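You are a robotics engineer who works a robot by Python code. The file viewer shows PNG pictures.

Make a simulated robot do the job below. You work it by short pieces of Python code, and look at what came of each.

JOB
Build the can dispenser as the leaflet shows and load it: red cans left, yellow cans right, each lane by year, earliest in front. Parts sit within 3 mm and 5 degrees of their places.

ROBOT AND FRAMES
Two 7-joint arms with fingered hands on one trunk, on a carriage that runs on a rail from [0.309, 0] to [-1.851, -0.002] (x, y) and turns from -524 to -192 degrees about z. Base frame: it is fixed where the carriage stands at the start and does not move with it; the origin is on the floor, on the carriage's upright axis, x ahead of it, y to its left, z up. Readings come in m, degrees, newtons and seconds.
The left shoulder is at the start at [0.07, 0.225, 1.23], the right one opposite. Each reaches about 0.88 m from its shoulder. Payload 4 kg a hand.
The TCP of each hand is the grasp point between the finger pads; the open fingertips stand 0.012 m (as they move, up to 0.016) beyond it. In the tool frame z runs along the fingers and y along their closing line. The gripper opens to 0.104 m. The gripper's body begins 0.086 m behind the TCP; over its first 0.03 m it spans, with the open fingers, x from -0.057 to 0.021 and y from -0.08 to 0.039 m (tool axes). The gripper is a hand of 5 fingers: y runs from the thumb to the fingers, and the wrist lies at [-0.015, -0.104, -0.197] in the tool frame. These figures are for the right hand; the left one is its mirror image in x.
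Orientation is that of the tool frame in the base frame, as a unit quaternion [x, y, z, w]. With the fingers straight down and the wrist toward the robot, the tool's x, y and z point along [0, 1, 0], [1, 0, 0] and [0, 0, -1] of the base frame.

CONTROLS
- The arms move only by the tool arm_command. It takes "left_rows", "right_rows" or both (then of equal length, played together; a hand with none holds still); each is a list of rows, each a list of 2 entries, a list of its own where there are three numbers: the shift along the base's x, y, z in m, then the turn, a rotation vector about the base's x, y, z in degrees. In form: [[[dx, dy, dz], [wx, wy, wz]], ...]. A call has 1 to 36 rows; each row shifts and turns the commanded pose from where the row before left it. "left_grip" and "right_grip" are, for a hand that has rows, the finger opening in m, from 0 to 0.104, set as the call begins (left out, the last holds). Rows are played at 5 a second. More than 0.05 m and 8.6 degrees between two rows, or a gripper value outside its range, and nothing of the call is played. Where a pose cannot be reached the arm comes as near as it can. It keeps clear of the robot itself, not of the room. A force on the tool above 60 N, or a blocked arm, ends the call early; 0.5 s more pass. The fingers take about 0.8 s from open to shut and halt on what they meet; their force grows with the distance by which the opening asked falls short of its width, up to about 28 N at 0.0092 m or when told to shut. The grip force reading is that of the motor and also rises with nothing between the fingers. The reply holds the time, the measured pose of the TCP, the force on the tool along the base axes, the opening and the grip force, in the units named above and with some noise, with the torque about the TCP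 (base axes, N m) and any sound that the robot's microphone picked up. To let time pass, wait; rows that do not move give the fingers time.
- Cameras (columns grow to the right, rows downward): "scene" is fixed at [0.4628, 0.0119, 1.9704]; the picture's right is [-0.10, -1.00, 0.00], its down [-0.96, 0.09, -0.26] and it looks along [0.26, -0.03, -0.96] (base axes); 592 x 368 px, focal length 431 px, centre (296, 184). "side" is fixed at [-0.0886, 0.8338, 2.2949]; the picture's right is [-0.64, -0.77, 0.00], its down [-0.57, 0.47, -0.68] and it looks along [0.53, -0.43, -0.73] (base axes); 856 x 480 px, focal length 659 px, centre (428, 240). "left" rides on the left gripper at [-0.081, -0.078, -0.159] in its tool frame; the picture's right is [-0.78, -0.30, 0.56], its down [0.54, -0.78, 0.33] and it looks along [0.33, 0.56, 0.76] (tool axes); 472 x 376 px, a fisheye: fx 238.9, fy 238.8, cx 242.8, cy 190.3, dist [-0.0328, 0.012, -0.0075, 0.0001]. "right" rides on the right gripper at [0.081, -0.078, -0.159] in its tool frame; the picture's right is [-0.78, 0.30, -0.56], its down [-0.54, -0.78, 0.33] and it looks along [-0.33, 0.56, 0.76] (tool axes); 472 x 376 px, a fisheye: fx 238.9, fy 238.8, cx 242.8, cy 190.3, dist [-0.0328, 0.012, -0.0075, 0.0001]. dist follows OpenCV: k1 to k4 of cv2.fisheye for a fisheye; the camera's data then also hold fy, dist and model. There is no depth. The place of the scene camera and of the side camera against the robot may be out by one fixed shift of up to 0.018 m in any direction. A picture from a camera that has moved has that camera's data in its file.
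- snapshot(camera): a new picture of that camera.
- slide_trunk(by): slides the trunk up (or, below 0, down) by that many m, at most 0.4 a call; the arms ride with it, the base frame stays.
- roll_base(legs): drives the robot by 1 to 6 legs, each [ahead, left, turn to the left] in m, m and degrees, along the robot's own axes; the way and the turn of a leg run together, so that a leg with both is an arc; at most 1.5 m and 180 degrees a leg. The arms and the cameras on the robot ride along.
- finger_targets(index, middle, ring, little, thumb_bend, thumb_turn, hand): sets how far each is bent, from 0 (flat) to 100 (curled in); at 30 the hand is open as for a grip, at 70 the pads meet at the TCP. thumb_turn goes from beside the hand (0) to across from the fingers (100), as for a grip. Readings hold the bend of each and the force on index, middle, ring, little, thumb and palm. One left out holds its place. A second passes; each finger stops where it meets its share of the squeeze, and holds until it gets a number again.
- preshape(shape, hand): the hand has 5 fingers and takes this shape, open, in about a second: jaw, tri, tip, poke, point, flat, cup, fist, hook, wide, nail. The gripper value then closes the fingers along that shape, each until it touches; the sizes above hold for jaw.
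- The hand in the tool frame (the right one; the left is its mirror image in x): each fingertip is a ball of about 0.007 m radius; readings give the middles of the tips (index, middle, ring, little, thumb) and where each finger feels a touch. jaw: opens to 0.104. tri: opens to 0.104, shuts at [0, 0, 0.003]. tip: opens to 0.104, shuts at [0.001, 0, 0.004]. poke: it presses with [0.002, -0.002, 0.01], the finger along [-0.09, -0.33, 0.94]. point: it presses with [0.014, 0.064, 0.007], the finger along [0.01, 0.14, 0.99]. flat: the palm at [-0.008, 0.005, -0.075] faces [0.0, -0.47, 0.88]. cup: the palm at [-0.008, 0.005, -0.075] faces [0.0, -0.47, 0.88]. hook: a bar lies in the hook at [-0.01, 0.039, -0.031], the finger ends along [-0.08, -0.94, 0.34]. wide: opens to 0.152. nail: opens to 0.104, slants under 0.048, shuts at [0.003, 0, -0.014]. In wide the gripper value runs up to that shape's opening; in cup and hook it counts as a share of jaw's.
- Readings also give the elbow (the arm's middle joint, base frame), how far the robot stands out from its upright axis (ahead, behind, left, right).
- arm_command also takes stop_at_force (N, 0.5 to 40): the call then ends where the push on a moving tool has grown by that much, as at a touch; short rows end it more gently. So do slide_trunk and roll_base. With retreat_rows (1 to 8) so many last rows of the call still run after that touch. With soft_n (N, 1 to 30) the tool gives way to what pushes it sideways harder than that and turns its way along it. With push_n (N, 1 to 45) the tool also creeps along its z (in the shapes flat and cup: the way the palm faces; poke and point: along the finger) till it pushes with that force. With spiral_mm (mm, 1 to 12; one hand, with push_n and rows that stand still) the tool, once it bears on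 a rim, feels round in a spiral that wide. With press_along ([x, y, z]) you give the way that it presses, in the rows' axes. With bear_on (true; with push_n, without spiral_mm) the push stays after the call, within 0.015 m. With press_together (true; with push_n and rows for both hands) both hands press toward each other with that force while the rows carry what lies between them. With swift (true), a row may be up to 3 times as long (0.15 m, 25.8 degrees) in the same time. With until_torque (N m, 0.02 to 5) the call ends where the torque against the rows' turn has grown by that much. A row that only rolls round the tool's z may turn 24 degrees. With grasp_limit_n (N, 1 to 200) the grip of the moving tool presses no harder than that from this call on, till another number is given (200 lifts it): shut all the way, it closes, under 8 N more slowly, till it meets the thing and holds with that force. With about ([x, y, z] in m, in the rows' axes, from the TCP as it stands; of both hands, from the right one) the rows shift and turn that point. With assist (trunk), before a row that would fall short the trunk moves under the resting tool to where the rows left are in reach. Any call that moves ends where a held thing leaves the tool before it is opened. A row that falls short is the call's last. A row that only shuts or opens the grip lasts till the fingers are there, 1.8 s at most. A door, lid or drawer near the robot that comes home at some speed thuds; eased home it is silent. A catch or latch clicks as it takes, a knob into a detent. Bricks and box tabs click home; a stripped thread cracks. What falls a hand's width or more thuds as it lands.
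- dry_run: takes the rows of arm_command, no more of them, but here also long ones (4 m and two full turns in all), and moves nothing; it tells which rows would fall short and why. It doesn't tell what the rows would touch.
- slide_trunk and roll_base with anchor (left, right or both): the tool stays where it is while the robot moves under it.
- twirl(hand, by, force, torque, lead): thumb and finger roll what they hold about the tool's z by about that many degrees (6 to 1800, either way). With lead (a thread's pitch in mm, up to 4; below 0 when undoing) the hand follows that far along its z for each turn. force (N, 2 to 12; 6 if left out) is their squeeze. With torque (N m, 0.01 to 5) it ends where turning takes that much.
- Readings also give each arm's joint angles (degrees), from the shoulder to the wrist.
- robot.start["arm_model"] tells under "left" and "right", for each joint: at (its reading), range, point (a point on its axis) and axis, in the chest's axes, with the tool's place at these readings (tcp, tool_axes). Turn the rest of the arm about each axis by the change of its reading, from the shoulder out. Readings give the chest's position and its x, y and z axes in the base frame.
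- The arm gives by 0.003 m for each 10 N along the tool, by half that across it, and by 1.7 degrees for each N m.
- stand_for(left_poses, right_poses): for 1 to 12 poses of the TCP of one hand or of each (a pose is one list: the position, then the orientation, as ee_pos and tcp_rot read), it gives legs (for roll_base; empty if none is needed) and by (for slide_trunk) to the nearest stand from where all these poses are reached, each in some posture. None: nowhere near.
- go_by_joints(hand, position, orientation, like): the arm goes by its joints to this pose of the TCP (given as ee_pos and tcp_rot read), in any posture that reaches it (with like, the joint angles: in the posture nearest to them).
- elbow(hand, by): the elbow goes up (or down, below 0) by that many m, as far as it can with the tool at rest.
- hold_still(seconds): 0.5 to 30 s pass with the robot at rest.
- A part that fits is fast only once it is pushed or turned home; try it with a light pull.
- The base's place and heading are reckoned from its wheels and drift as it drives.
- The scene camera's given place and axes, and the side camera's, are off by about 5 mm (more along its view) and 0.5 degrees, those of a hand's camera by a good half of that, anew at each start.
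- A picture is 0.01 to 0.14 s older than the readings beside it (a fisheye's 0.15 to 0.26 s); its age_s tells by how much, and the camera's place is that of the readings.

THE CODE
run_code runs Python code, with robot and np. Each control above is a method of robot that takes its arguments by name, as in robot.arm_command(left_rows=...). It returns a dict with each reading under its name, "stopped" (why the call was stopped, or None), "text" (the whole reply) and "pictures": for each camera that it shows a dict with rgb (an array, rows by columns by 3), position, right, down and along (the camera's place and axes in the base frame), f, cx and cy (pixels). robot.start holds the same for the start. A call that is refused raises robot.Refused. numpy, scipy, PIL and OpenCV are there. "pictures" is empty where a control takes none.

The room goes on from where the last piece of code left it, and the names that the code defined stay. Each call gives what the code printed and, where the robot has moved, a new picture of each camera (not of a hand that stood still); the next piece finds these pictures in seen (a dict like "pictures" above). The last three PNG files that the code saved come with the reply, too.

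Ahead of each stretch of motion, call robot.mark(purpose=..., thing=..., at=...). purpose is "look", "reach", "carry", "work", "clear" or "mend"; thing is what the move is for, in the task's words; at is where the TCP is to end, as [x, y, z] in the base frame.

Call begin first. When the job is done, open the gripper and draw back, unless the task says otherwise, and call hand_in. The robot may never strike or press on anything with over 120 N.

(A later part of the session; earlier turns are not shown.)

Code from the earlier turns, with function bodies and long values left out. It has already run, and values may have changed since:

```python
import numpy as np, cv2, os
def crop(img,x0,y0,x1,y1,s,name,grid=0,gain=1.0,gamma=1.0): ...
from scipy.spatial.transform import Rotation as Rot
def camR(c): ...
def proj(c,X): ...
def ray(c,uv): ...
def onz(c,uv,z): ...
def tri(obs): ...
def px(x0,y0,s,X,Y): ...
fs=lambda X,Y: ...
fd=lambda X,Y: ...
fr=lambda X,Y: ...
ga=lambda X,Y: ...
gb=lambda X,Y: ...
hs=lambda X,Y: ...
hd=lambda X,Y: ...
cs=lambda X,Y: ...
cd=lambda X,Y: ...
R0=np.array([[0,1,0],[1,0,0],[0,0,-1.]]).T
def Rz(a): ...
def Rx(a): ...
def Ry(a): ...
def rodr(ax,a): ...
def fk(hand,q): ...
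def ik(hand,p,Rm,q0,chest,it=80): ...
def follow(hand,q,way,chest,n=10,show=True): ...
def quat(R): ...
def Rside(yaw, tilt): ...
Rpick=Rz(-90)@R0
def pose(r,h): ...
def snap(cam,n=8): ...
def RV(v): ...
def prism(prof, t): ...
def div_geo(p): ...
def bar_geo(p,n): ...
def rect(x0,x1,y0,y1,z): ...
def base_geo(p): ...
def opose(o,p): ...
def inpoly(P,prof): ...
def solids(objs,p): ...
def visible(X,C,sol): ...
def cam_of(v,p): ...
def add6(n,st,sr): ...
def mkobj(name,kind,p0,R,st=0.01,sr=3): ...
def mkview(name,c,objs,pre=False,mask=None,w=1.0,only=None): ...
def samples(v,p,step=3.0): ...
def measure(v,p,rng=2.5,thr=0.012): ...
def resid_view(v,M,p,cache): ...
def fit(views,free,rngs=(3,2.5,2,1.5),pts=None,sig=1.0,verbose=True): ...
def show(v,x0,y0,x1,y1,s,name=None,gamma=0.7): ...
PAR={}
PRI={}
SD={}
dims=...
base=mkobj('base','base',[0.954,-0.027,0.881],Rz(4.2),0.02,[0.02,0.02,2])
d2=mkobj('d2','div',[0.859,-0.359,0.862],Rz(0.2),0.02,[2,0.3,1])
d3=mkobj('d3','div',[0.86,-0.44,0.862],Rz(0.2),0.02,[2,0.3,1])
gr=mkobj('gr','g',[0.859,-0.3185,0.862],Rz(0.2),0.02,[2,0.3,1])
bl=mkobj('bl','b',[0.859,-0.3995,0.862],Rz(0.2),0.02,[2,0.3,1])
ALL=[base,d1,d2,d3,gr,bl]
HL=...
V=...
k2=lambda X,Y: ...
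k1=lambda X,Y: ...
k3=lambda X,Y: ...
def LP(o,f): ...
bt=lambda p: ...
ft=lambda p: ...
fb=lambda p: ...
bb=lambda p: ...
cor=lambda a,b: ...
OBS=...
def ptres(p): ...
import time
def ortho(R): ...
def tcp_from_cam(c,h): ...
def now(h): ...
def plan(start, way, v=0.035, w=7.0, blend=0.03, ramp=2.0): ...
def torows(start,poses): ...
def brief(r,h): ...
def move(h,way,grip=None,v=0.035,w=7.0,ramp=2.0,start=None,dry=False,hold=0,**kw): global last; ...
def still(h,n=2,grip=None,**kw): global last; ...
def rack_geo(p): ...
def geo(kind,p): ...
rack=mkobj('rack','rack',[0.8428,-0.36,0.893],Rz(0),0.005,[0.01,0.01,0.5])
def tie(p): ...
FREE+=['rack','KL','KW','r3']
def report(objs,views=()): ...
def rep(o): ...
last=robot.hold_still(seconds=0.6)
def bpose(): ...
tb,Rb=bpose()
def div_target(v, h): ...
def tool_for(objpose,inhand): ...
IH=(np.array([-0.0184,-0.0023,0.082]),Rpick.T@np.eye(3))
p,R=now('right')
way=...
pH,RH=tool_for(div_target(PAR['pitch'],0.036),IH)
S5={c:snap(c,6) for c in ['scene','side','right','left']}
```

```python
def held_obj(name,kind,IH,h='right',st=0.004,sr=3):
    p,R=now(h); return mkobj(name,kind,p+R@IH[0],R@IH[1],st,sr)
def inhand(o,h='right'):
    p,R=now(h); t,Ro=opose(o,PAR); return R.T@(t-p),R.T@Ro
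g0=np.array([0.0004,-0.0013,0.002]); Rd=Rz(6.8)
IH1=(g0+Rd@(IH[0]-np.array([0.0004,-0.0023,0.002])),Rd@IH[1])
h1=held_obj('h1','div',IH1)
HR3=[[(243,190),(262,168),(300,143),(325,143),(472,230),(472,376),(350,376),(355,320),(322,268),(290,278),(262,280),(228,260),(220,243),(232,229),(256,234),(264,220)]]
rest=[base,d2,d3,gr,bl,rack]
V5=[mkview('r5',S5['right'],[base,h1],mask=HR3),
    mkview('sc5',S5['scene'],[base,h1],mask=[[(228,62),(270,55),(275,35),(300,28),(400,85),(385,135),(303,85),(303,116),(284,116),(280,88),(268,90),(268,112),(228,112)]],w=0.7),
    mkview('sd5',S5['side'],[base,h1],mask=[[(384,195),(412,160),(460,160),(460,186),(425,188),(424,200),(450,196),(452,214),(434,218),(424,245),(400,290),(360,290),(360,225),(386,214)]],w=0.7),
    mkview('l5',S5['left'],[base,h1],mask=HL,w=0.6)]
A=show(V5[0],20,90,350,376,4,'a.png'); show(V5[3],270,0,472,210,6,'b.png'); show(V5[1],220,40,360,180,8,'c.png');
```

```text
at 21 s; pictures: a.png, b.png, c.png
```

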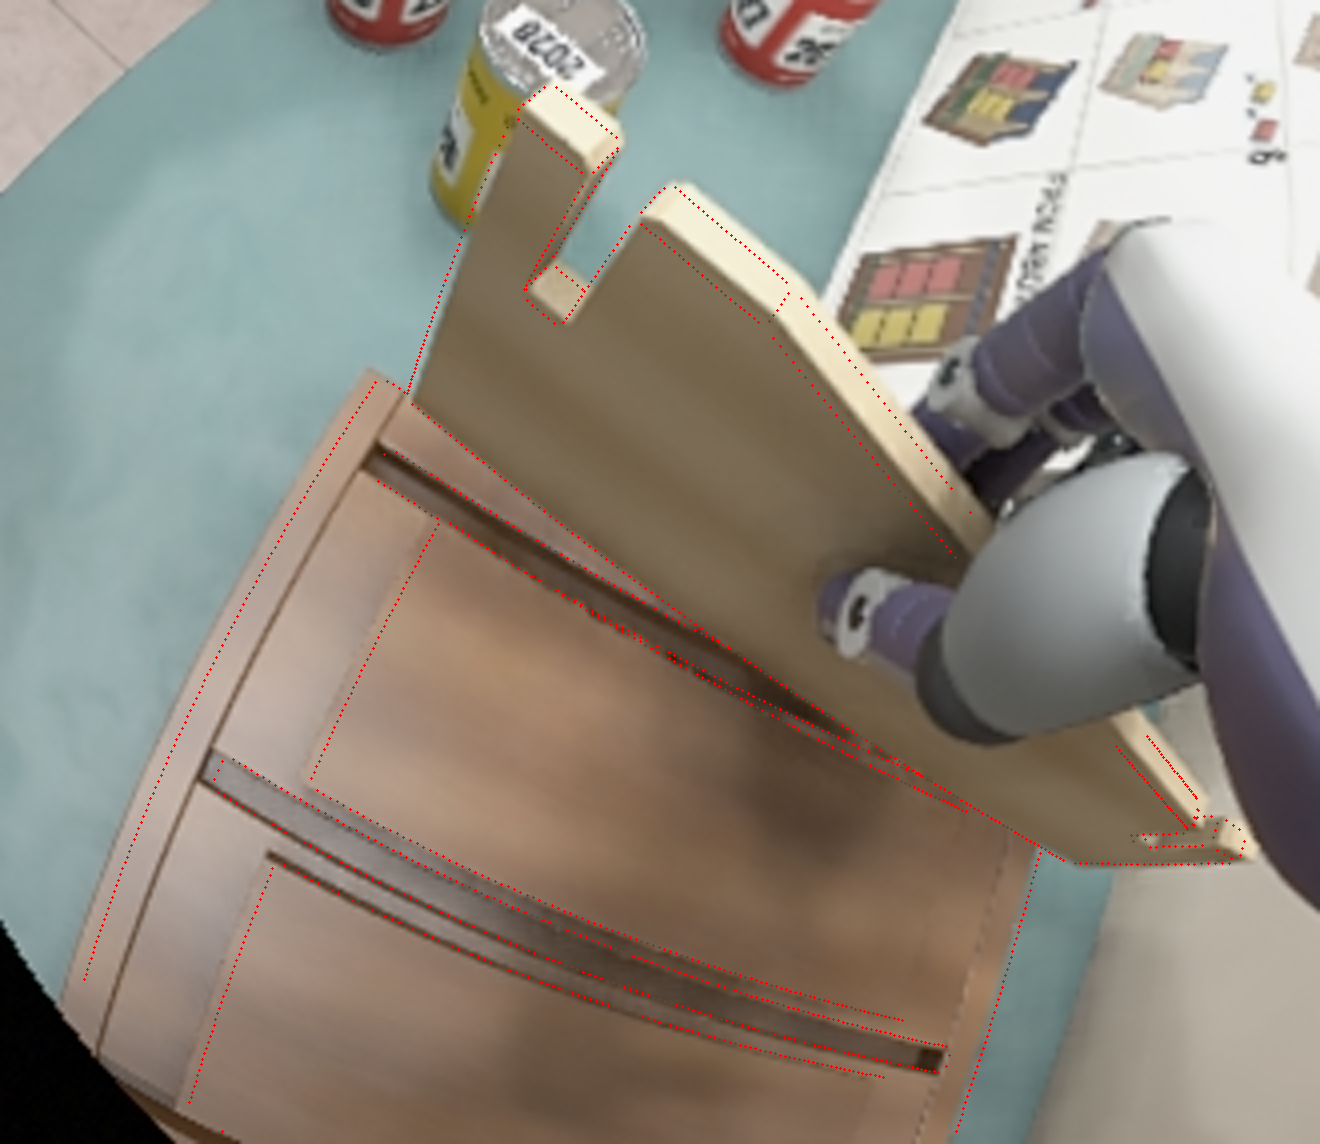

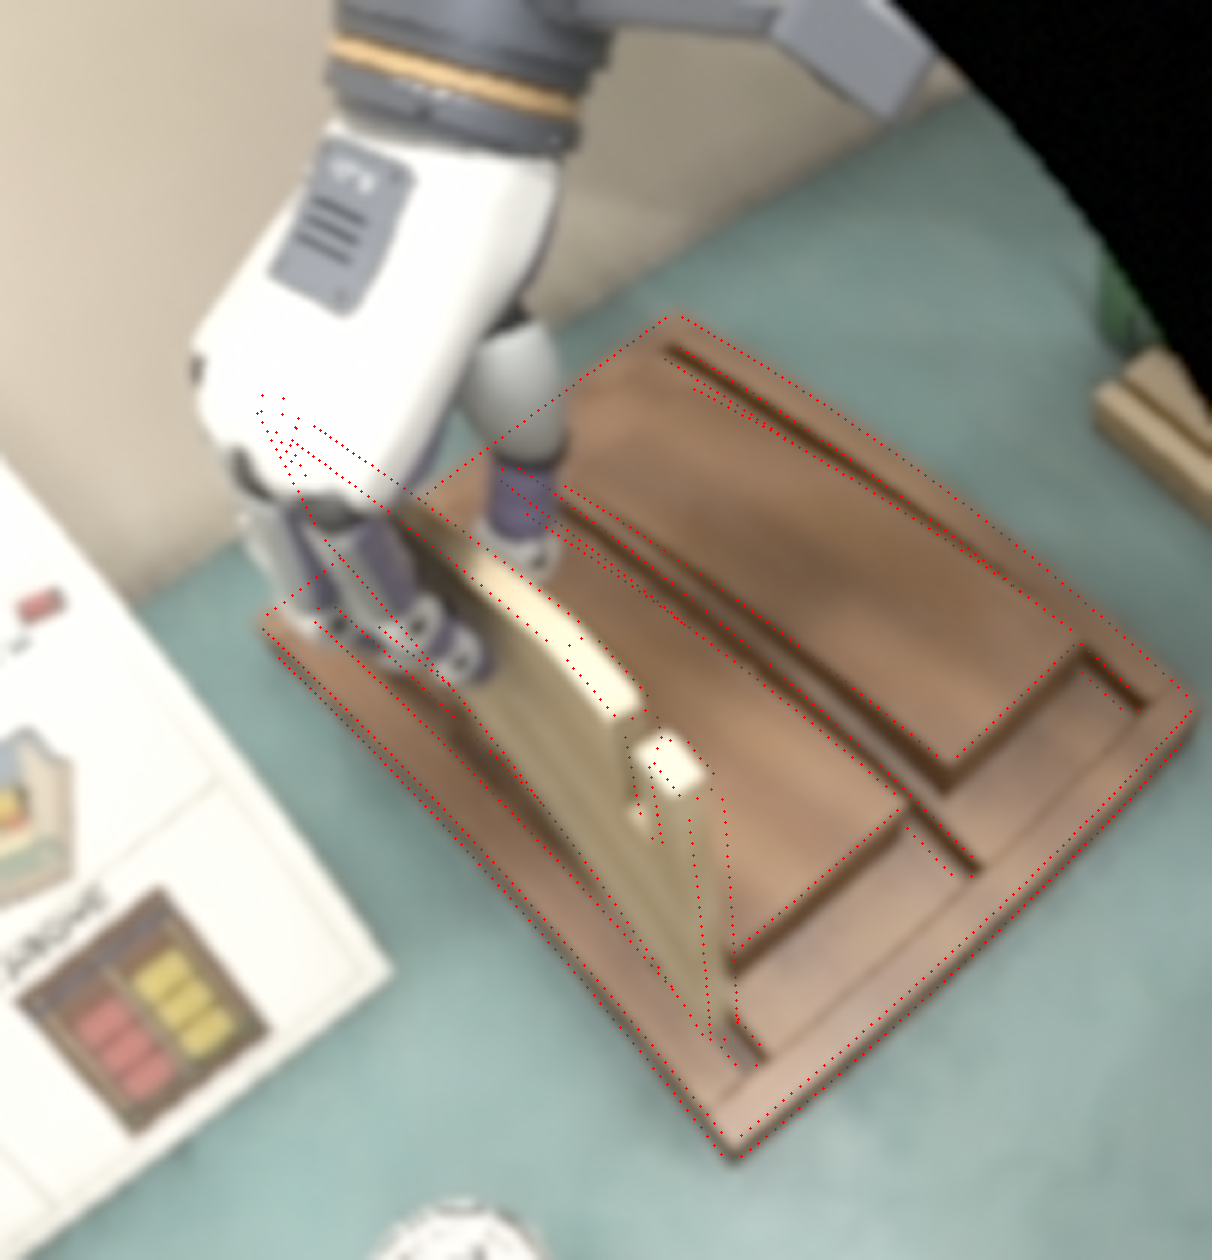

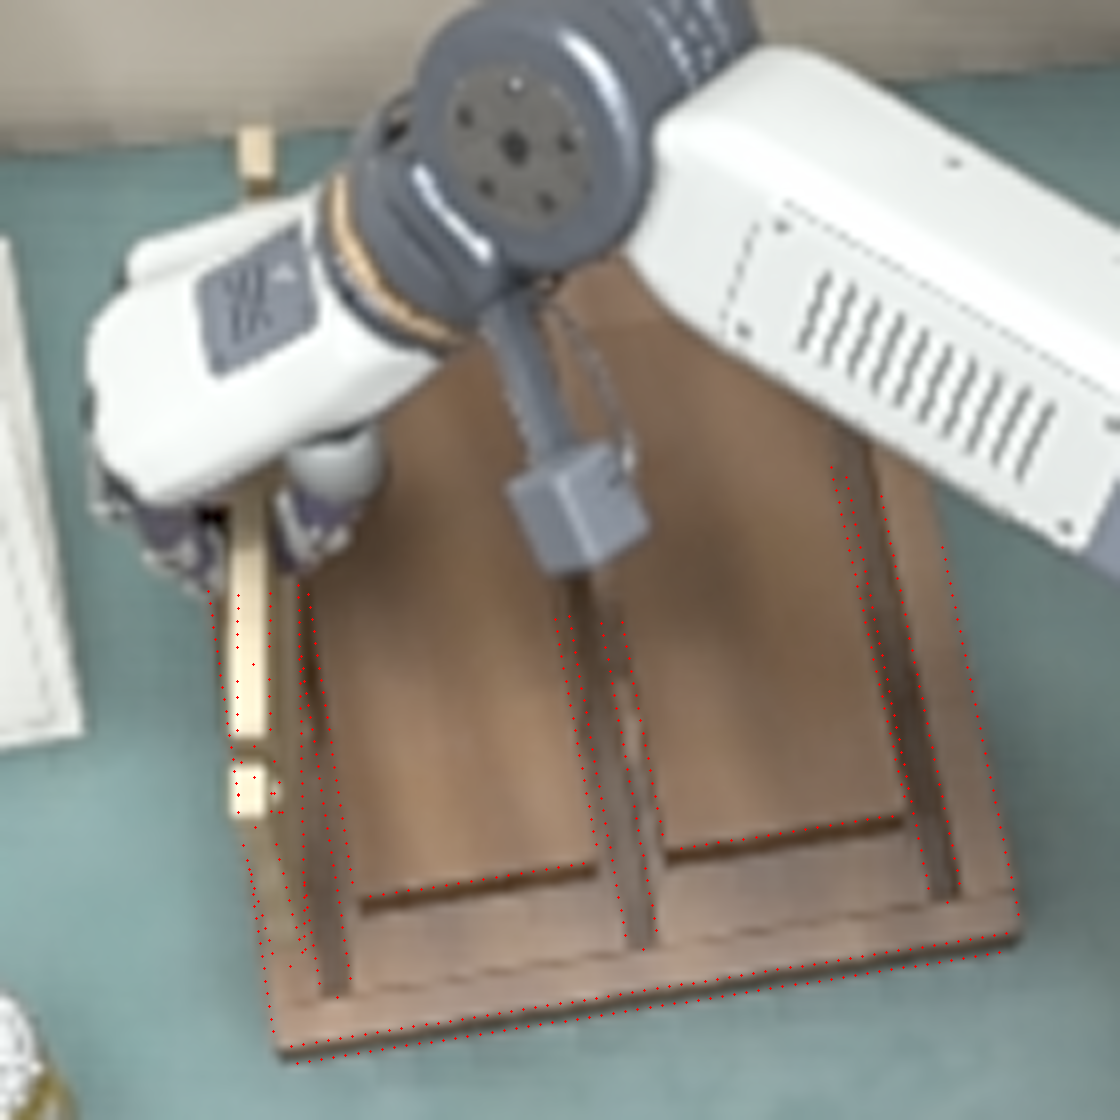

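```python
for k,v in dict(GD=0.012,Ru2=-0.101).items(): PAR[k]=v; PRI[k]=(v,0.003); dims[k]=v
def base_geo(p):
    L=p['BL']/2; W=p['BW']/2; E=rect(-L,L,-W,W,0); g=p['GL']/2; w=p['GW']/2
    for c in (-p['pitch'],0,p['pitch']): E+=rect(-g,g,c-w,c+w,0)+rect(-g,g,c-w,c+w,-p['GD'])
    for c in (-p['pitch']/2,p['pitch']/2):
        a=c-p['RW']/2; b=c+p['RW']/2; u0=p['Ru0']; u1=p['Ru1']; h=p['Rh']; u2=p['Ru2']; um=u0+0.6*(u1-u0); hm=0.4*h
        E+=[((u0,a,h),(u0,b,h)),((u0,a,h),(um,a,hm)),((u0,b,h),(um,b,hm)),((u2,a,0),(u2,b,0)),((u2,a,0),(um,a,0)),((u2,b,0),(um,b,0))]
    E+=[((-L,-W,-p['BT']),(-L,W,-p['BT']))]
    return np.array(E,float),None,None
def solids(objs,p):
    out=[]
    for o in objs:
        t,R=opose(o,p)
        if o['kind']=='base':
            L=p['BL']/2; g=p['GL']/2; W=p['BW']/2; w=p['GW']/2; q=p['pitch']; e=2e-4; D=p['GD']
            full=np.array([(-L,-p['BT']),(L,-p['BT']),(L,-e),(-L,-e)])
            gro=np.array([(-L,-p['BT']),(L,-p['BT']),(L,-e),(g+e,-e),(g+e,-D-e),(-g-e,-D-e),(-g-e,-e),(-L,-e)])
            for a,b in ((-W,-q-w),(-q+w,-w),(w,q-w),(q+w,W)): out.append((t+R@[0,(a+b)/2,0],R,full,b-a))
            for c in (-q,0,q): out.append((t+R@[0,c,0],R,gro,2*w))
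            for c in (-q/2,q/2): out.append((t+R@[0,c,0],R,np.array([(p['Ru2']+e,0),(p['Ru1'],0),(p['Ru0']+e,p['Rh']-e)]),p['RW']))
        else:
            _,prof,T=geo(o['kind'],p); out.append((t,R,prof,T))
    return out
b6=lambda X,Y:px(270,0,6,X,Y)
V5[3]=mkview('l5',S5['left'],[base,h1],mask=HL+[[(298,55),(325,18),(325,0),(375,0),(366,70),(366,98),(348,98),(345,75),(338,85),(354,112),(345,118),(318,110),(308,90)]],w=0.6)
V5[1]=mkview('sc5',S5['scene'],[base,h1],mask=[[(228,70),(247,64),(256,64),(270,50),(275,35),(300,28),(400,85),(385,135),(303,85),(303,113),(282,113),(280,88),(269,90),(268,108),(254,113),(254,101),(247,103),(247,115),(228,108)]],w=0.7)
V+=V5; VN={v['name']:v for v in V}
for n in ['r0','r1','r2','r3','l0','l2']:
    for k in 'xyz': PRI[n+'.'+k]=(0,0.0008); PRI[n+'.r'+k]=(0,0.12)
a5=lambda X,Y:px(20,90,4,X,Y)
OBS+=[('r5',LP(base,cor(-1,1)),a5(369,367)),('r5',LP(base,lambda p:[-p['GL']/2,-p['GW']/2,0]),a5(197,779)),('r5',LP(base,lambda p:[-p['GL']/2,p['GW']/2,0]),a5(211,747)),('r5',LP(base,lambda p:[p['GL']/2,-p['GW']/2,0]),a5(936,1072)),
 ('r5',LP(h1,lambda p:[p['DL']/2,p['T']/2,0]),a5(413,402)),('r5',LP(h1,lambda p:[-p['DL']/2,p['T']/2,0]),a5(1075,864))]
T5=np.array(last['right_touch']); P5=now('right')
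def touchres(o,T,P,s=0.0004):
    def f(p):
        t,R=opose(o,p); Xw=T@P[1].T+P[0]; y=((Xw-t)@R)[:,1]
        return (np.abs(y)-0.0045)/s
    return f
tr5=touchres(h1,T5,P5)
FREE+=['GD','Ru2','h1','r5','l5']
extra=lambda p:np.r_[ptres(p),tie(p),tr5(p)]
t0=time.time(); fit(V,FREE,rngs=(3,2.5,2,1.5),pts=extra); print(time.time()-t0)
report(ALL+[h1],['r0','r1','r2','r3','r5','l0','l2','l5']); print(tr5(PAR)*0.4)
def relbase(o):
    tb,Rb=bpose(); t,R=opose(o,PAR); return Rb.T@(t-tb),Rot.from_matrix(Rb.T@R).as_euler('ZYX',degrees=True)
print(relbase(h1)); IHn=inhand(h1); print(IHn[0],Rot.from_matrix(IHn[1]@IH[1].T).as_euler('ZYX',degrees=True))
show(V5[0],20,90,350,376,4,'a.png'); show(V5[3],270,0,472,210,6,'b.png');
```

```text
sc0 911 med|r| 0.16; sc2 350 med|r| 0.14; sd1 662 med|r| 0.12; r0 620 med|r| 0.16; r1 600 med|r| 0.11; r2 827 med|r| 0.11; l0 302 med|r| 0.21; l2 534 med|r| 0.29; r3 804 med|r| 0.11; r5 819 med|r| 0.18; sc5 349 med|r| 0.17; sd5 225 med|r| 0.12; l5 469 med|r| 0.29; 
47.69964337348938
base [ 0.9355 -0.032   0.8988] ypr [ 3.78  0.   -0.  ] sd mm [0.48, 0.28, 1.36] deg [0.02, 0.02, 0.1]
d1 [ 0.8404 -0.2793  0.8807] ypr [ 0.04 -0.   -0.12] sd mm [0.51, 0.56, 1.43] deg [0.17, 0.05, 0.11]
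d2 [ 0.8406 -0.3594  0.8807] ypr [ 0.07 -0.   -0.17] sd mm [0.58, 0.71, 1.44] deg [0.21, 0.05, 0.13]
d3 [ 0.8408 -0.4389  0.8807] ypr [ 0.07  0.   -0.08] sd mm [0.67, 0.88, 1.44] deg [0.26, 0.05, 0.16]
gr [ 0.8405 -0.319   0.8807] ypr [ 0.09  0.   -0.03] sd mm [0.68, 0.68, 1.44] deg [0.29, 0.05, 0.13]
bl [ 0.8406 -0.3991  0.8807] ypr [ 0.13  0.   -0.06] sd mm [0.71, 0.86, 1.44] deg [0.28, 0.05, 0.14]
rack [ 0.8401 -0.3602  0.8957] ypr [ 0.05 -0.   -0.  ] sd mm [0.66, 1.91, 1.52] deg [0.01, 0.01, 0.17]
h1 [0.9337 0.0668 0.9343] ypr [176.62   0.12   0.41] sd mm [0.54, 0.31, 1.35] deg [0.19, 0.16, 0.13]
{'DL': 248.8, 'DH': 124.8, 'Dh': 71.5, 'SW': 9.6, 'SB': 19.9, 'SF': 19.2, 'DK': 49.8, 'DK2': 24.4, 'SBd': 40.3, 'SFd': 25.4, 'T': 9.3, 'gL': 248.8, 'gH': 49.7, 'gd': 24.4, 'bL': 248.9, 'bH': 84.7, 'bd': 43.9, 'pitch': 101.8, 'BL': 278.3, 'BW': 248.2, 'BT': 19.2, 'GL': 250.8, 'GW': 10.3, 'RW': 79.5, 'Ru0': -100.3, 'Ru1': 102.2, 'Rh': 23.0, 'KL': 179.0, 'KW': 202.9, 'GD': 14.2, 'Ru2': -98.2}
shift [-2.8, -3.3, 4.6] [0.0, 0.0, 0.0]
scene [-1.9, 2.6, 2.4] [-0.51, 0.33, 0.05]
side [1.3, -3.3, -1.5] [0.04, 0.25, 0.09]
right [-2.6, 3.1, 1.2] [-0.12, 0.11, 0.02]
left [0.2, 0.8, -1.6] [-0.05, -0.05, -0.01]
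pre [1.9, -0.1, -0.1] [0.01, 0.02, -0.01]
r0 [-0.4, 0.1, 0.4] [0.08, -0.0, -0.03]
r1 [0.8, -0.3, -0.6] [0.03, -0.05, -0.0]
r2 [-1.2, 0.0, 0.2] [-0.03, 0.11, -0.03]
r3 [0.9, -1.2, 0.2] [-0.06, -0.02, 0.01]
r5 [0.2, -0.4, -0.2] [-0.02, -0.02, 0.01]
l0 [-0.3, 0.2, -0.4] [0.05, 0.13, 0.01]
l2 [-0.6, -0.1, 0.6] [-0.06, -0.05, -0.07]
l5 [0.2, -0.0, -0.0] [0.01, -0.02, 0.02]
[-0.2008  0.0106 -0.2378 -0.3302 -0.0777]
(array([0.0047, 0.0987, 0.0356]), array([172.839 ,   0.1247,   0.4067]))
[-0.0216 -0.0048  0.0801] [ 6.839  -0.5258  0.6127]
at 21 s; pictures: a.png, b.png
```

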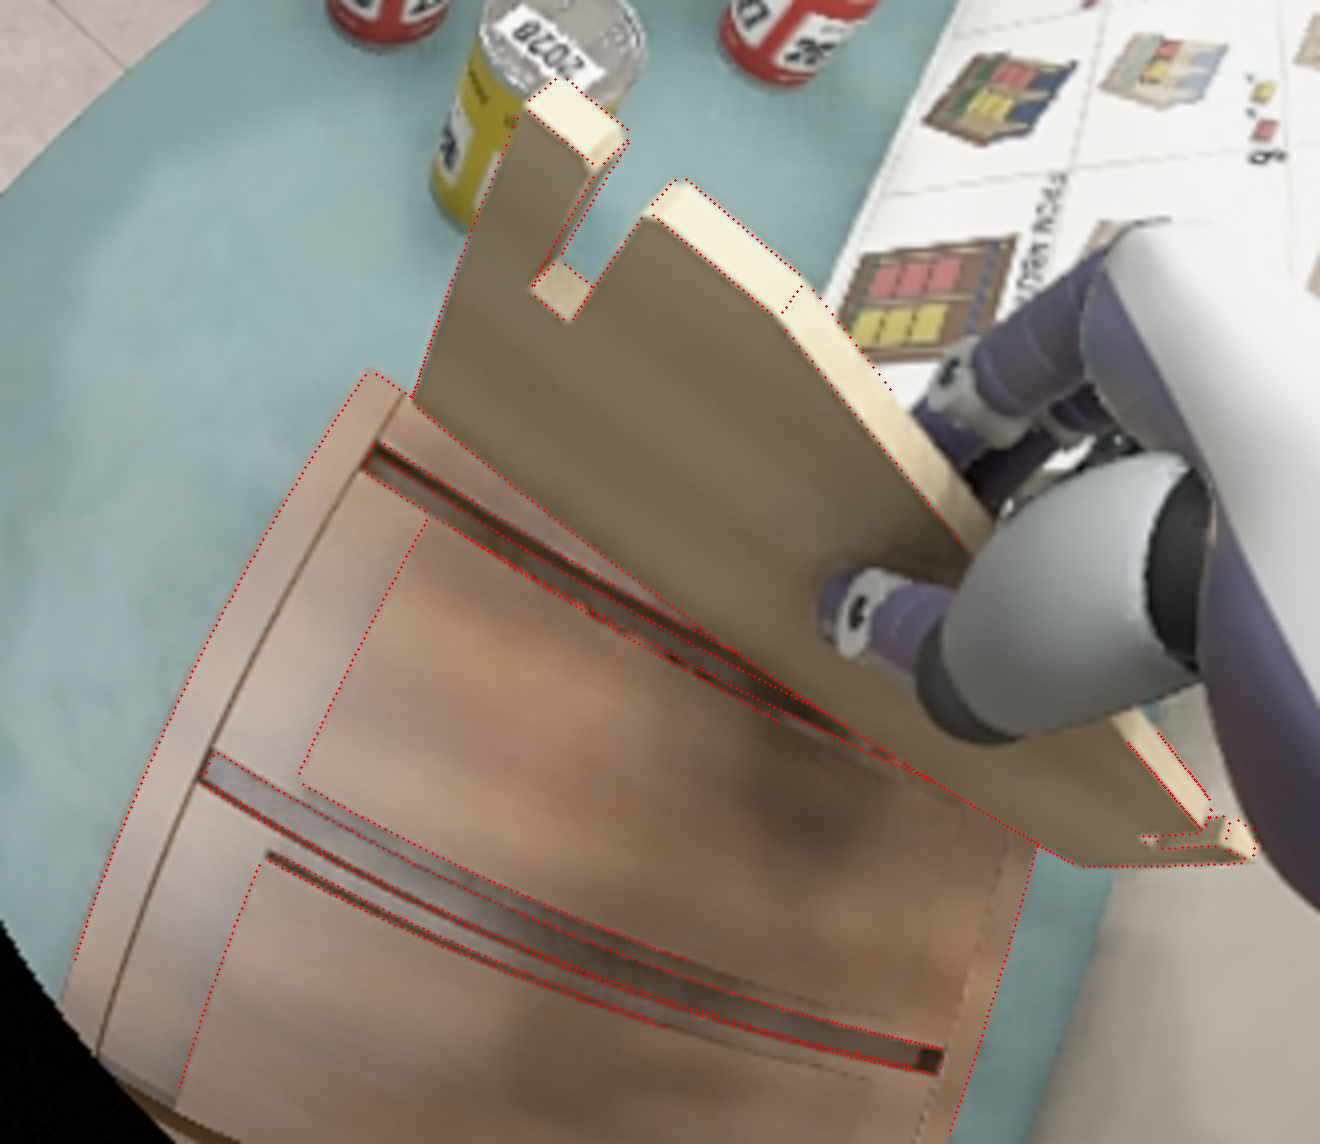

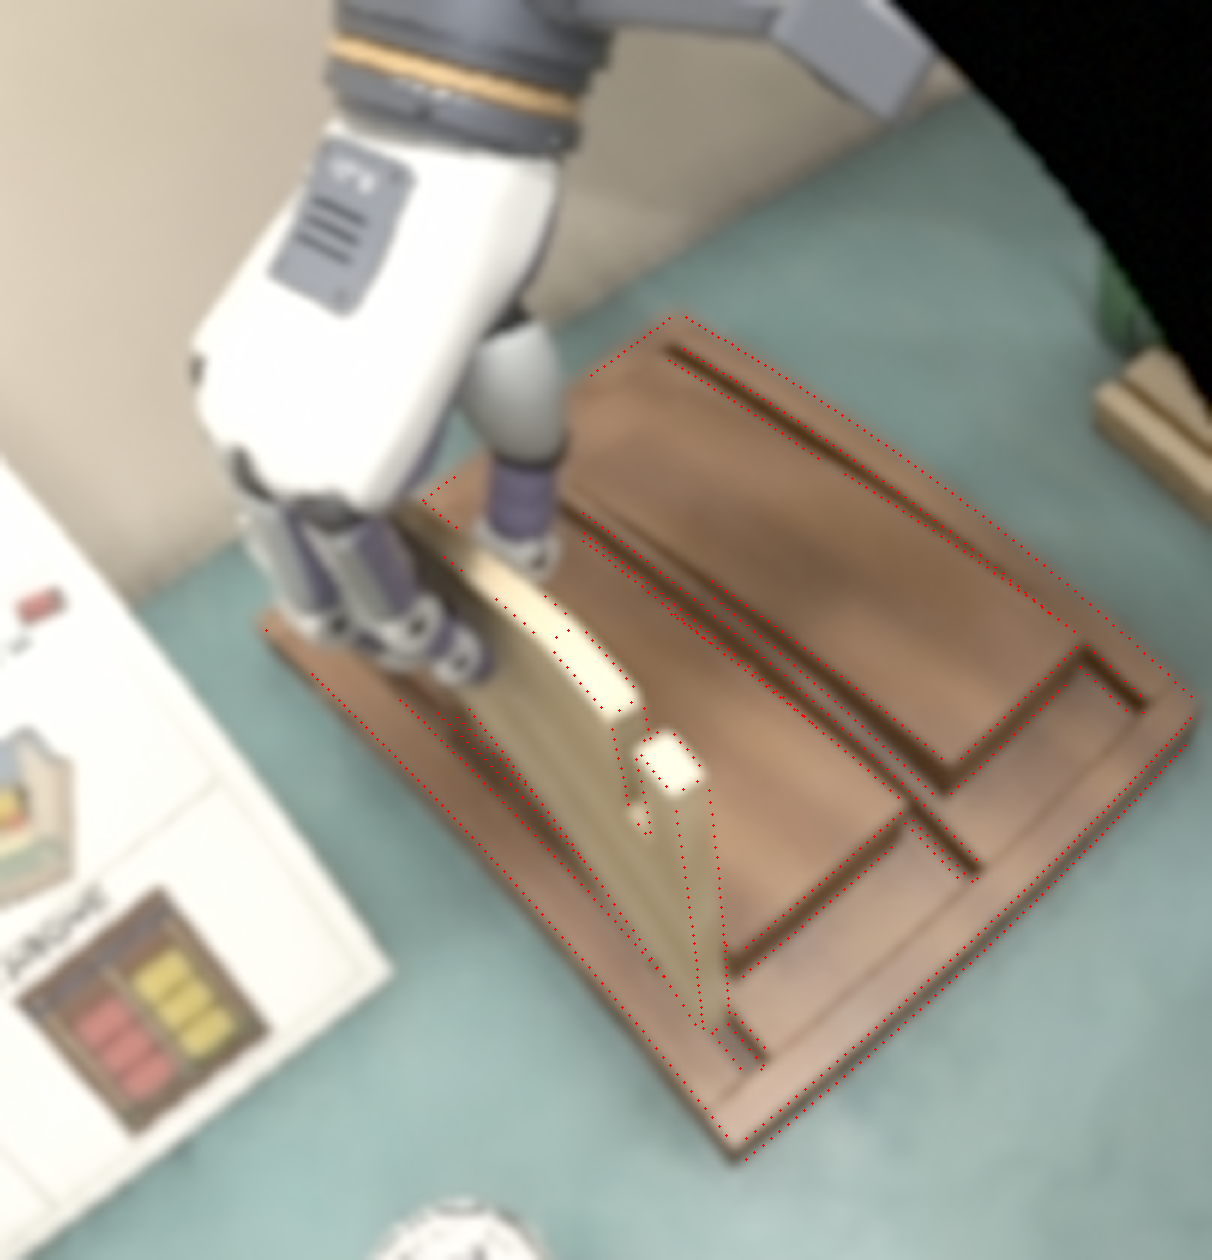

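```python
src3=r'''
def hand_caps(h,tips):
    s=1 if h=='right' else -1; C=[]; m=lambda x,y,z:np.array([s*x,y,z]); tips=np.array(tips)
    for x in (0.005,-0.015,-0.038): C.append((m(x,0.022,-0.075),m(x*0.8-0.003,-0.035,-0.125),0.021))
    C+=[(m(-0.015,-0.06,-0.14),m(-0.015,-0.104,-0.197),0.046),(m(0.081,-0.082,-0.165),m(0.085,-0.09,-0.175),0.02),(m(0.081,-0.085,-0.17),m(0,-0.075,-0.16),0.008)]
    for i,x in enumerate((0.012,-0.009,-0.029,-0.047)):
        k=m(x,0.028,-0.07); t=tips[i]; d=t-k; L=np.linalg.norm(d); full=0.092 if i<3 else 0.075; b=np.sqrt(max((full/2)**2-(L/2)**2,0))*0.75
        n=np.array([0,d[2],-d[1]]); n/=np.linalg.norm(n); mid=(k+t)/2+n*b
        C+=[(k,mid,0.0105),(mid,t,0.0085)]
    tb=m(0.003,-0.035,-0.085); t=tips[4]; mid=tb+(t-tb)*0.55+np.array([0,-0.009,0])
    C+=[(tb,mid,0.016),(mid,t,0.009)]
    return C
def arm_caps(h,r,P=None):
    p,R=P or now(h); C=[(p+R@a,p+R@b,rr) for a,b,rr in hand_caps(h,r[h+'_fingertips'])]
    ch=np.array(r['chest position']); pts=fk(h,r[h+'_joint angles'])[2]+ch
    return C+[(pts[5],pts[3],0.055),(pts[3],pts[1],0.065),(pts[3],pts[3]+1e-3,0.075)]
def body_caps(r):
    ch=np.array(r['chest position']); return [(ch+[0.02,-0.05,0.37],ch+[0.02,0.05,0.37],0.085),(ch+[0,0,-0.2],ch+[0,0,0.0],0.17)]
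def segdist(P0,P1,a,b):
    # distances between many segments P0-P1 and one segment a-b
    d1=P1-P0; d2=b-a; r=P0-a; A=(d1*d1).sum(1)+1e-12; E=d2@d2+1e-12; F=r@d2; Cc=(d1*r).sum(1); B=d1@d2; den=A*E-B*B
    s=np.clip((B*F-Cc*E)/np.maximum(den,1e-14),0,1); t=np.clip((B*s+F)/E,0,1); s=np.clip((B*t-Cc)/A,0,1)
    return np.linalg.norm(P0+d1*s[:,None]-(a+t[:,None]*d2),axis=1)
def samples(v,p,step=3.0):
    c=cam_of(v,p); sol=solids(v['objs'],p); out=[]
    for o in v['objs']:
        if v['only'] and o['name'] not in v['only']: continue
        E=geo(o['kind'],p)[0]; t,R=opose(o,p); Ew=E@R.T+t; ei=[]; tt=[]
        for i,(a,b) in enumerate(Ew):
            l=np.linalg.norm(np.diff(proj(c,[a,b]),axis=0))
            if l<3.5: continue
            n=max(1,int((l-3)/step)); m=min(0.5,2.0/l); ei+=[i]*n; tt+=list(np.linspace(m,1-m,n)) if n>1 else [0.5]
        if not ei: continue
        ei=np.array(ei); tt=np.array(tt); X=Ew[ei,0]+(Ew[ei,1]-Ew[ei,0])*tt[:,None]; dX=Ew[ei,1]-Ew[ei,0]; dX/=np.linalg.norm(dX,axis=1)[:,None]
        uv=proj(c,X); tg=proj(c,X+1e-4*dX)-uv; tg/=np.linalg.norm(tg,axis=1)[:,None]
        H,W=v['mask'].shape; ok=(uv[:,0]>1)&(uv[:,0]<W-2)&(uv[:,1]>1)&(uv[:,1]<H-2)
        ok[ok]=v['mask'][uv[ok,1].round().astype(int),uv[ok,0].round().astype(int)]>0
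        ok&=visible(X,c['position'],sol)
        for a,b,rr in v.get('caps',[]): ok&=segdist(X,np.tile(c['position'],(len(X),1)),a,b)>rr+0.004
        if ok.any(): out.append(dict(o=o,ei=ei[ok],t=tt[ok],uv=uv[ok],tg=tg[ok]))
    return out
NV=[10]
def look(objs,cams=('right','left','scene','side'),maskR=None,maskL=None,n=6):
    NV[0]+=1; out={}; CA={h:arm_caps(h,last) for h in ('left','right')}
    for cam in cams:
        c=snap(cam,n); mask={'right':maskR or HR3,'left':maskL or HL}.get(cam)
        v=mkview('%s%d'%(cam,NV[0]),c,objs,mask=mask,w={'right':1,'left':0.6}.get(cam,0.7))
        v['caps']=sum([CA[h] for h in CA if h!=cam],[])+(body_caps(last) if cam=='side' else [])
        if cam in ('left','right'):
            for k in 'xyz': PRI[v['name']+'.'+k]=(0,0.001); PRI[v['name']+'.r'+k]=(0,0.15)
        out[cam]=v
    return out
def track(o,objs,rngs=(3,2,1.5,1.2),h='right',free=(),**kw):
    L=look(objs,**kw); pts=None
    if o is not None and last.get(h+'_touch') is not None and o.get('held',True):
        T=np.array([t for t in last[h+'_touch'] if t is not None and len(t)==3],float); pts=touchres(o,T,now(h),0.0007)
    fit(list(L.values()),([o['name']] if o else [])+list(free)+[v['name'] for k,v in L.items() if k in('left','right')],rngs=rngs,pts=pts)
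    if o:
        a,b=relbase(o); print('rel base mm',(a*1e3).round(2),'ypr',b.round(2),'sd',[float(round(SD[o['name']+'.'+k]*1e3,2)) for k in 'xyz'], 'touch',(pts(PAR)*0.7).round(2) if pts else None)
    if 'right' in L: n=L['right']['name']; print('  right view corr',[float(round(PAR[n+'.'+k]*1e3,1)) for k in 'xyz'],[float(round(PAR[n+'.r'+k],2)) for k in 'xyz'])
    return L
'''
exec(src3)
IH=inhand(h1)
pT,RT=tool_for(div_target(PAR['pitch'],0.005),IH); p,R=now('right')
robot.mark(purpose='carry',thing='first divider',at=(pT-[0,0,0.018]).tolist())
move('right',[(np.r_[pT[:2],p[2]-0.010],RT),(pT,RT)],v=0.012,w=3,ramp=1.5,hold=2)
print(pT)
h1=held_obj('h1','div',IH,st=0.002,sr=1)
L=track(h1,[base,h1])
show(L['right'],20,90,350,376,4,'a.png'); show(L['left'],270,0,472,210,6,'b.png');
```

```text
right stop: None | t 22.2 F [0.1, 0.9, -1.2] M [-0.02, 0.01, 0.02] w 0.003 gf 28.1 ff [16.7, 5.6, 2.8, 0.2, 25.2, 0.0] q [84.7, 7.8, -89.5, 55.2, 118.4, -66.4, -61.3]
    ["right joints allow a turn about the tool's z of: [170.0, -30.0]"]
   tcp [0.9098 0.0686 0.9838] rot vs down (zyx) [100.72  -0.48   0.33]
[0.9075 0.0696 0.9841]
right11 832 med|r| 0.21; left11 417 med|r| 0.28; scene11 288 med|r| 0.17; side11 178 med|r| 0.10; 
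rel base mm [  0.65 100.6    4.31] ypr [-179.75   -0.52    0.35] sd [0.29, 0.25, 0.42] touch [-0.25 -0.46 -0.18  0.13]
  right view corr [-0.3, -0.3, -0.4] [0.06, 0.06, 0.19]
at 22 s; pictures: scene, right, side, a.png, b.png
```

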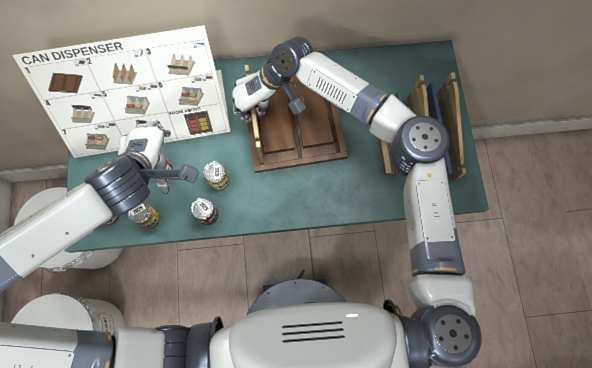

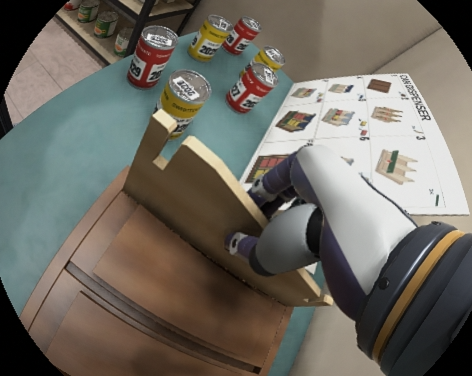

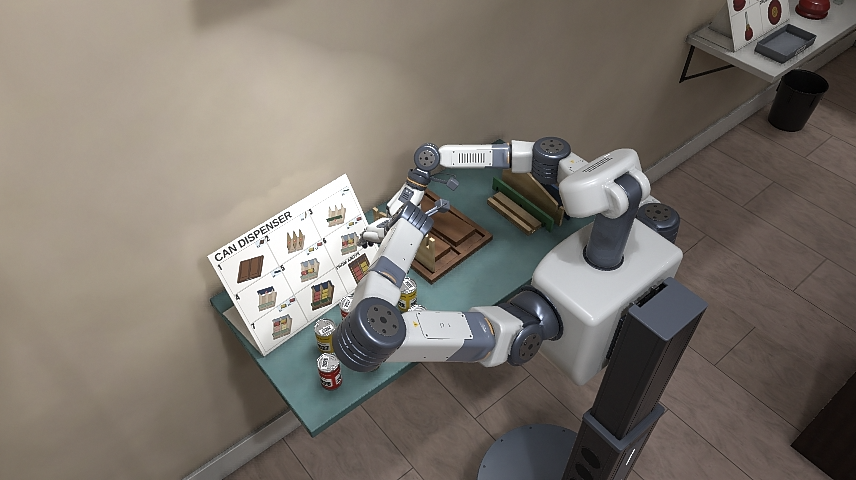

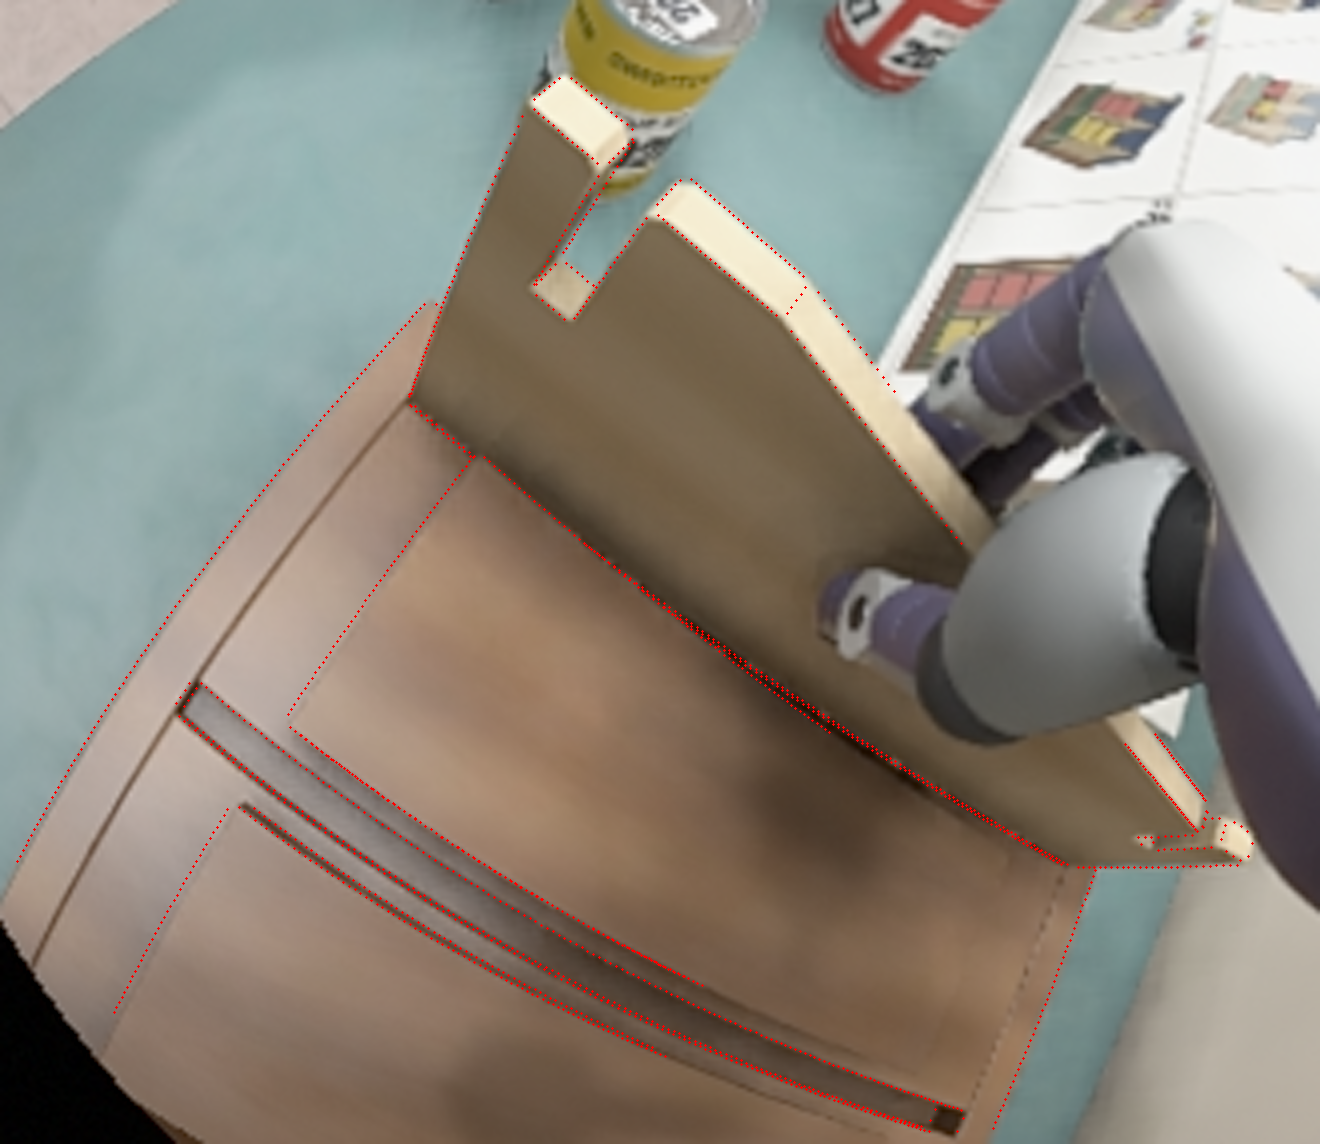

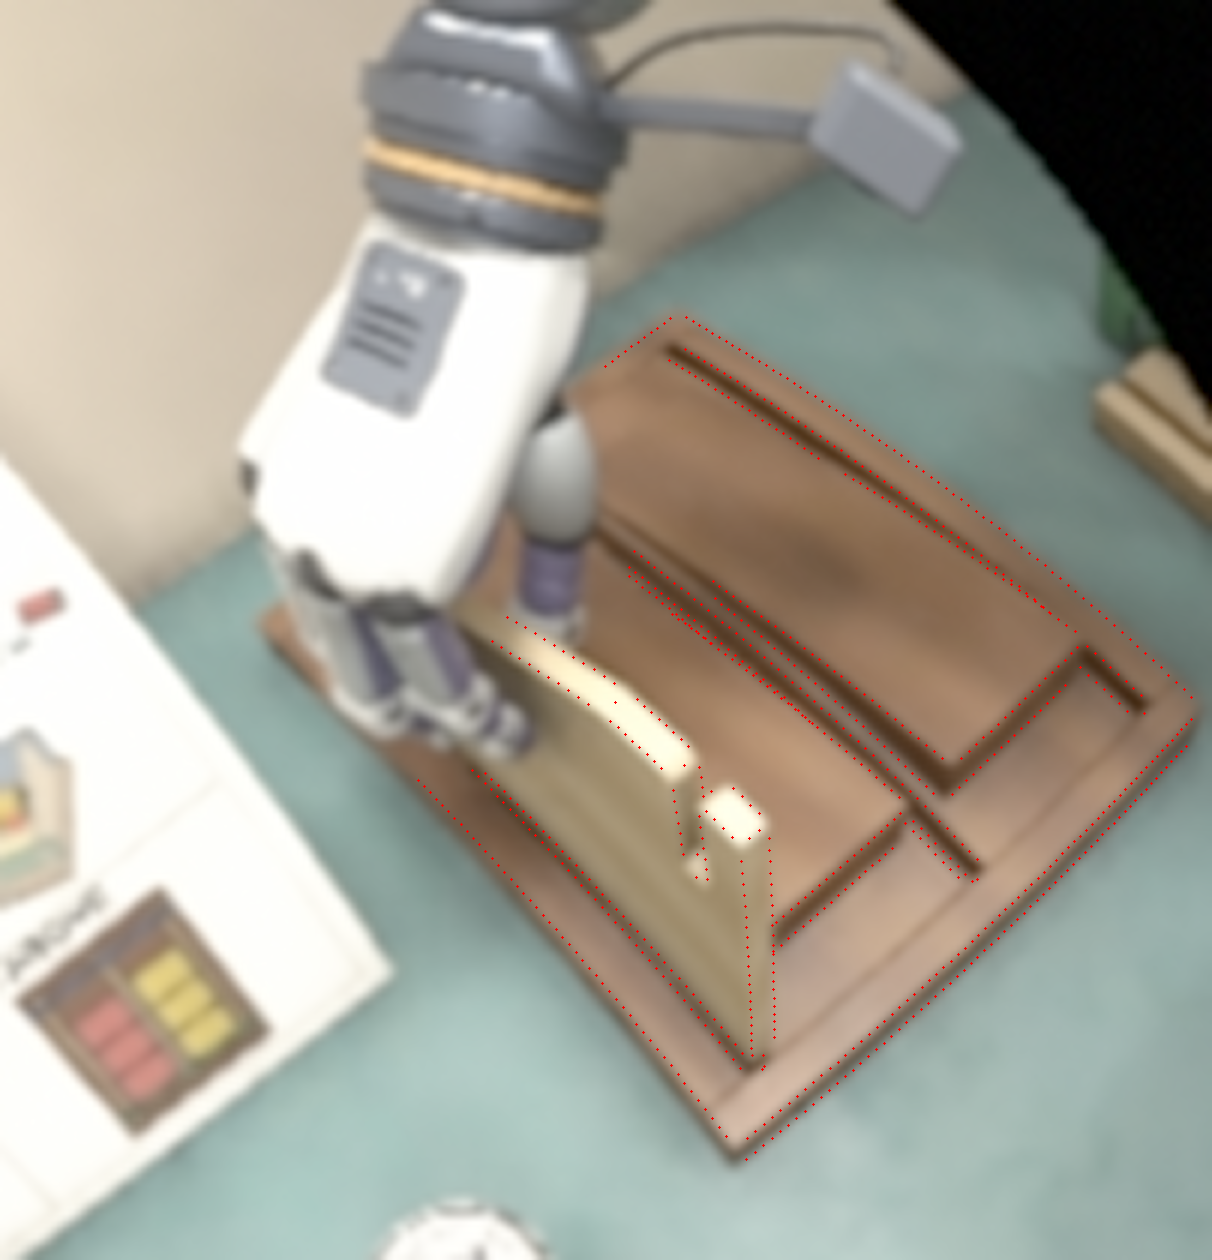

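```python
IH=inhand(h1)
pA,RA=tool_for(div_target(PAR['pitch'],0.002),IH); pB,RB=tool_for(div_target(PAR['pitch'],-0.017),IH)
robot.mark(purpose='carry',thing='first divider',at=(pB+[0,0,0.003]).tolist())
st=now('right')
rows=torows(st,[(pA,RA)]+[(pA+(pB-pA)*s,RB) for s in np.linspace(0,1,8)[1:]])
last=robot.arm_command(right_rows=rows,stop_at_force=5); brief(last,'right'); print(pA,pB)
h1=held_obj('h1','div',IH,st=0.002,sr=1); print(relbase(h1))
L=track(h1,[base,h1])
show(L['right'],20,90,350,376,4,'a.png');
```

```text
right stop: stopped in row 7 (right hand): the force on the tool changed by as much as was asked; the commanded pose now lies on the row's line, as far along as the tool got | t 24.1 F [0.8, 0.2, -0.1] M [-0.03, 0.09, 0.01] w 0.003 gf 28.3 ff [17.7, 5.3, 3.1, 0.1, 25.9, 0.0] q [83.4, 8.1, -89.3, 55.9, 117.4, -65.1, -61.6]
    ["right joints allow a turn about the tool's z of: [180.0, -30.0]", "stopped in row 7 (right hand): the force on the tool changed by as much as was asked; the commanded pose now lies on the row's line, as far along as the tool got"]
   tcp [0.9077 0.0707 0.9735] rot vs down (zyx) [100.72  -0.87  -0.12]
[0.9084 0.0693 0.9813] [0.9084 0.0693 0.9623]
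(array([-0.0008,  0.1034, -0.0059]), array([-179.7547,   -0.1077,   -0.0843]))
right12 756 med|r| 0.18; left12 374 med|r| 0.27; scene12 278 med|r| 0.20; side12 171 med|r| 0.10; 
rel base mm [ -2.17 102.95  -4.91] ypr [-179.56   -1.51    0.19] sd [0.42, 0.29, 0.48] touch [-0.06 -0.08  0.51  0.37]
  right view corr [-0.5, -0.6, -0.0] [-0.04, 0.05, 0.14]
at 24 s; pictures: scene, right, side, a.png
```

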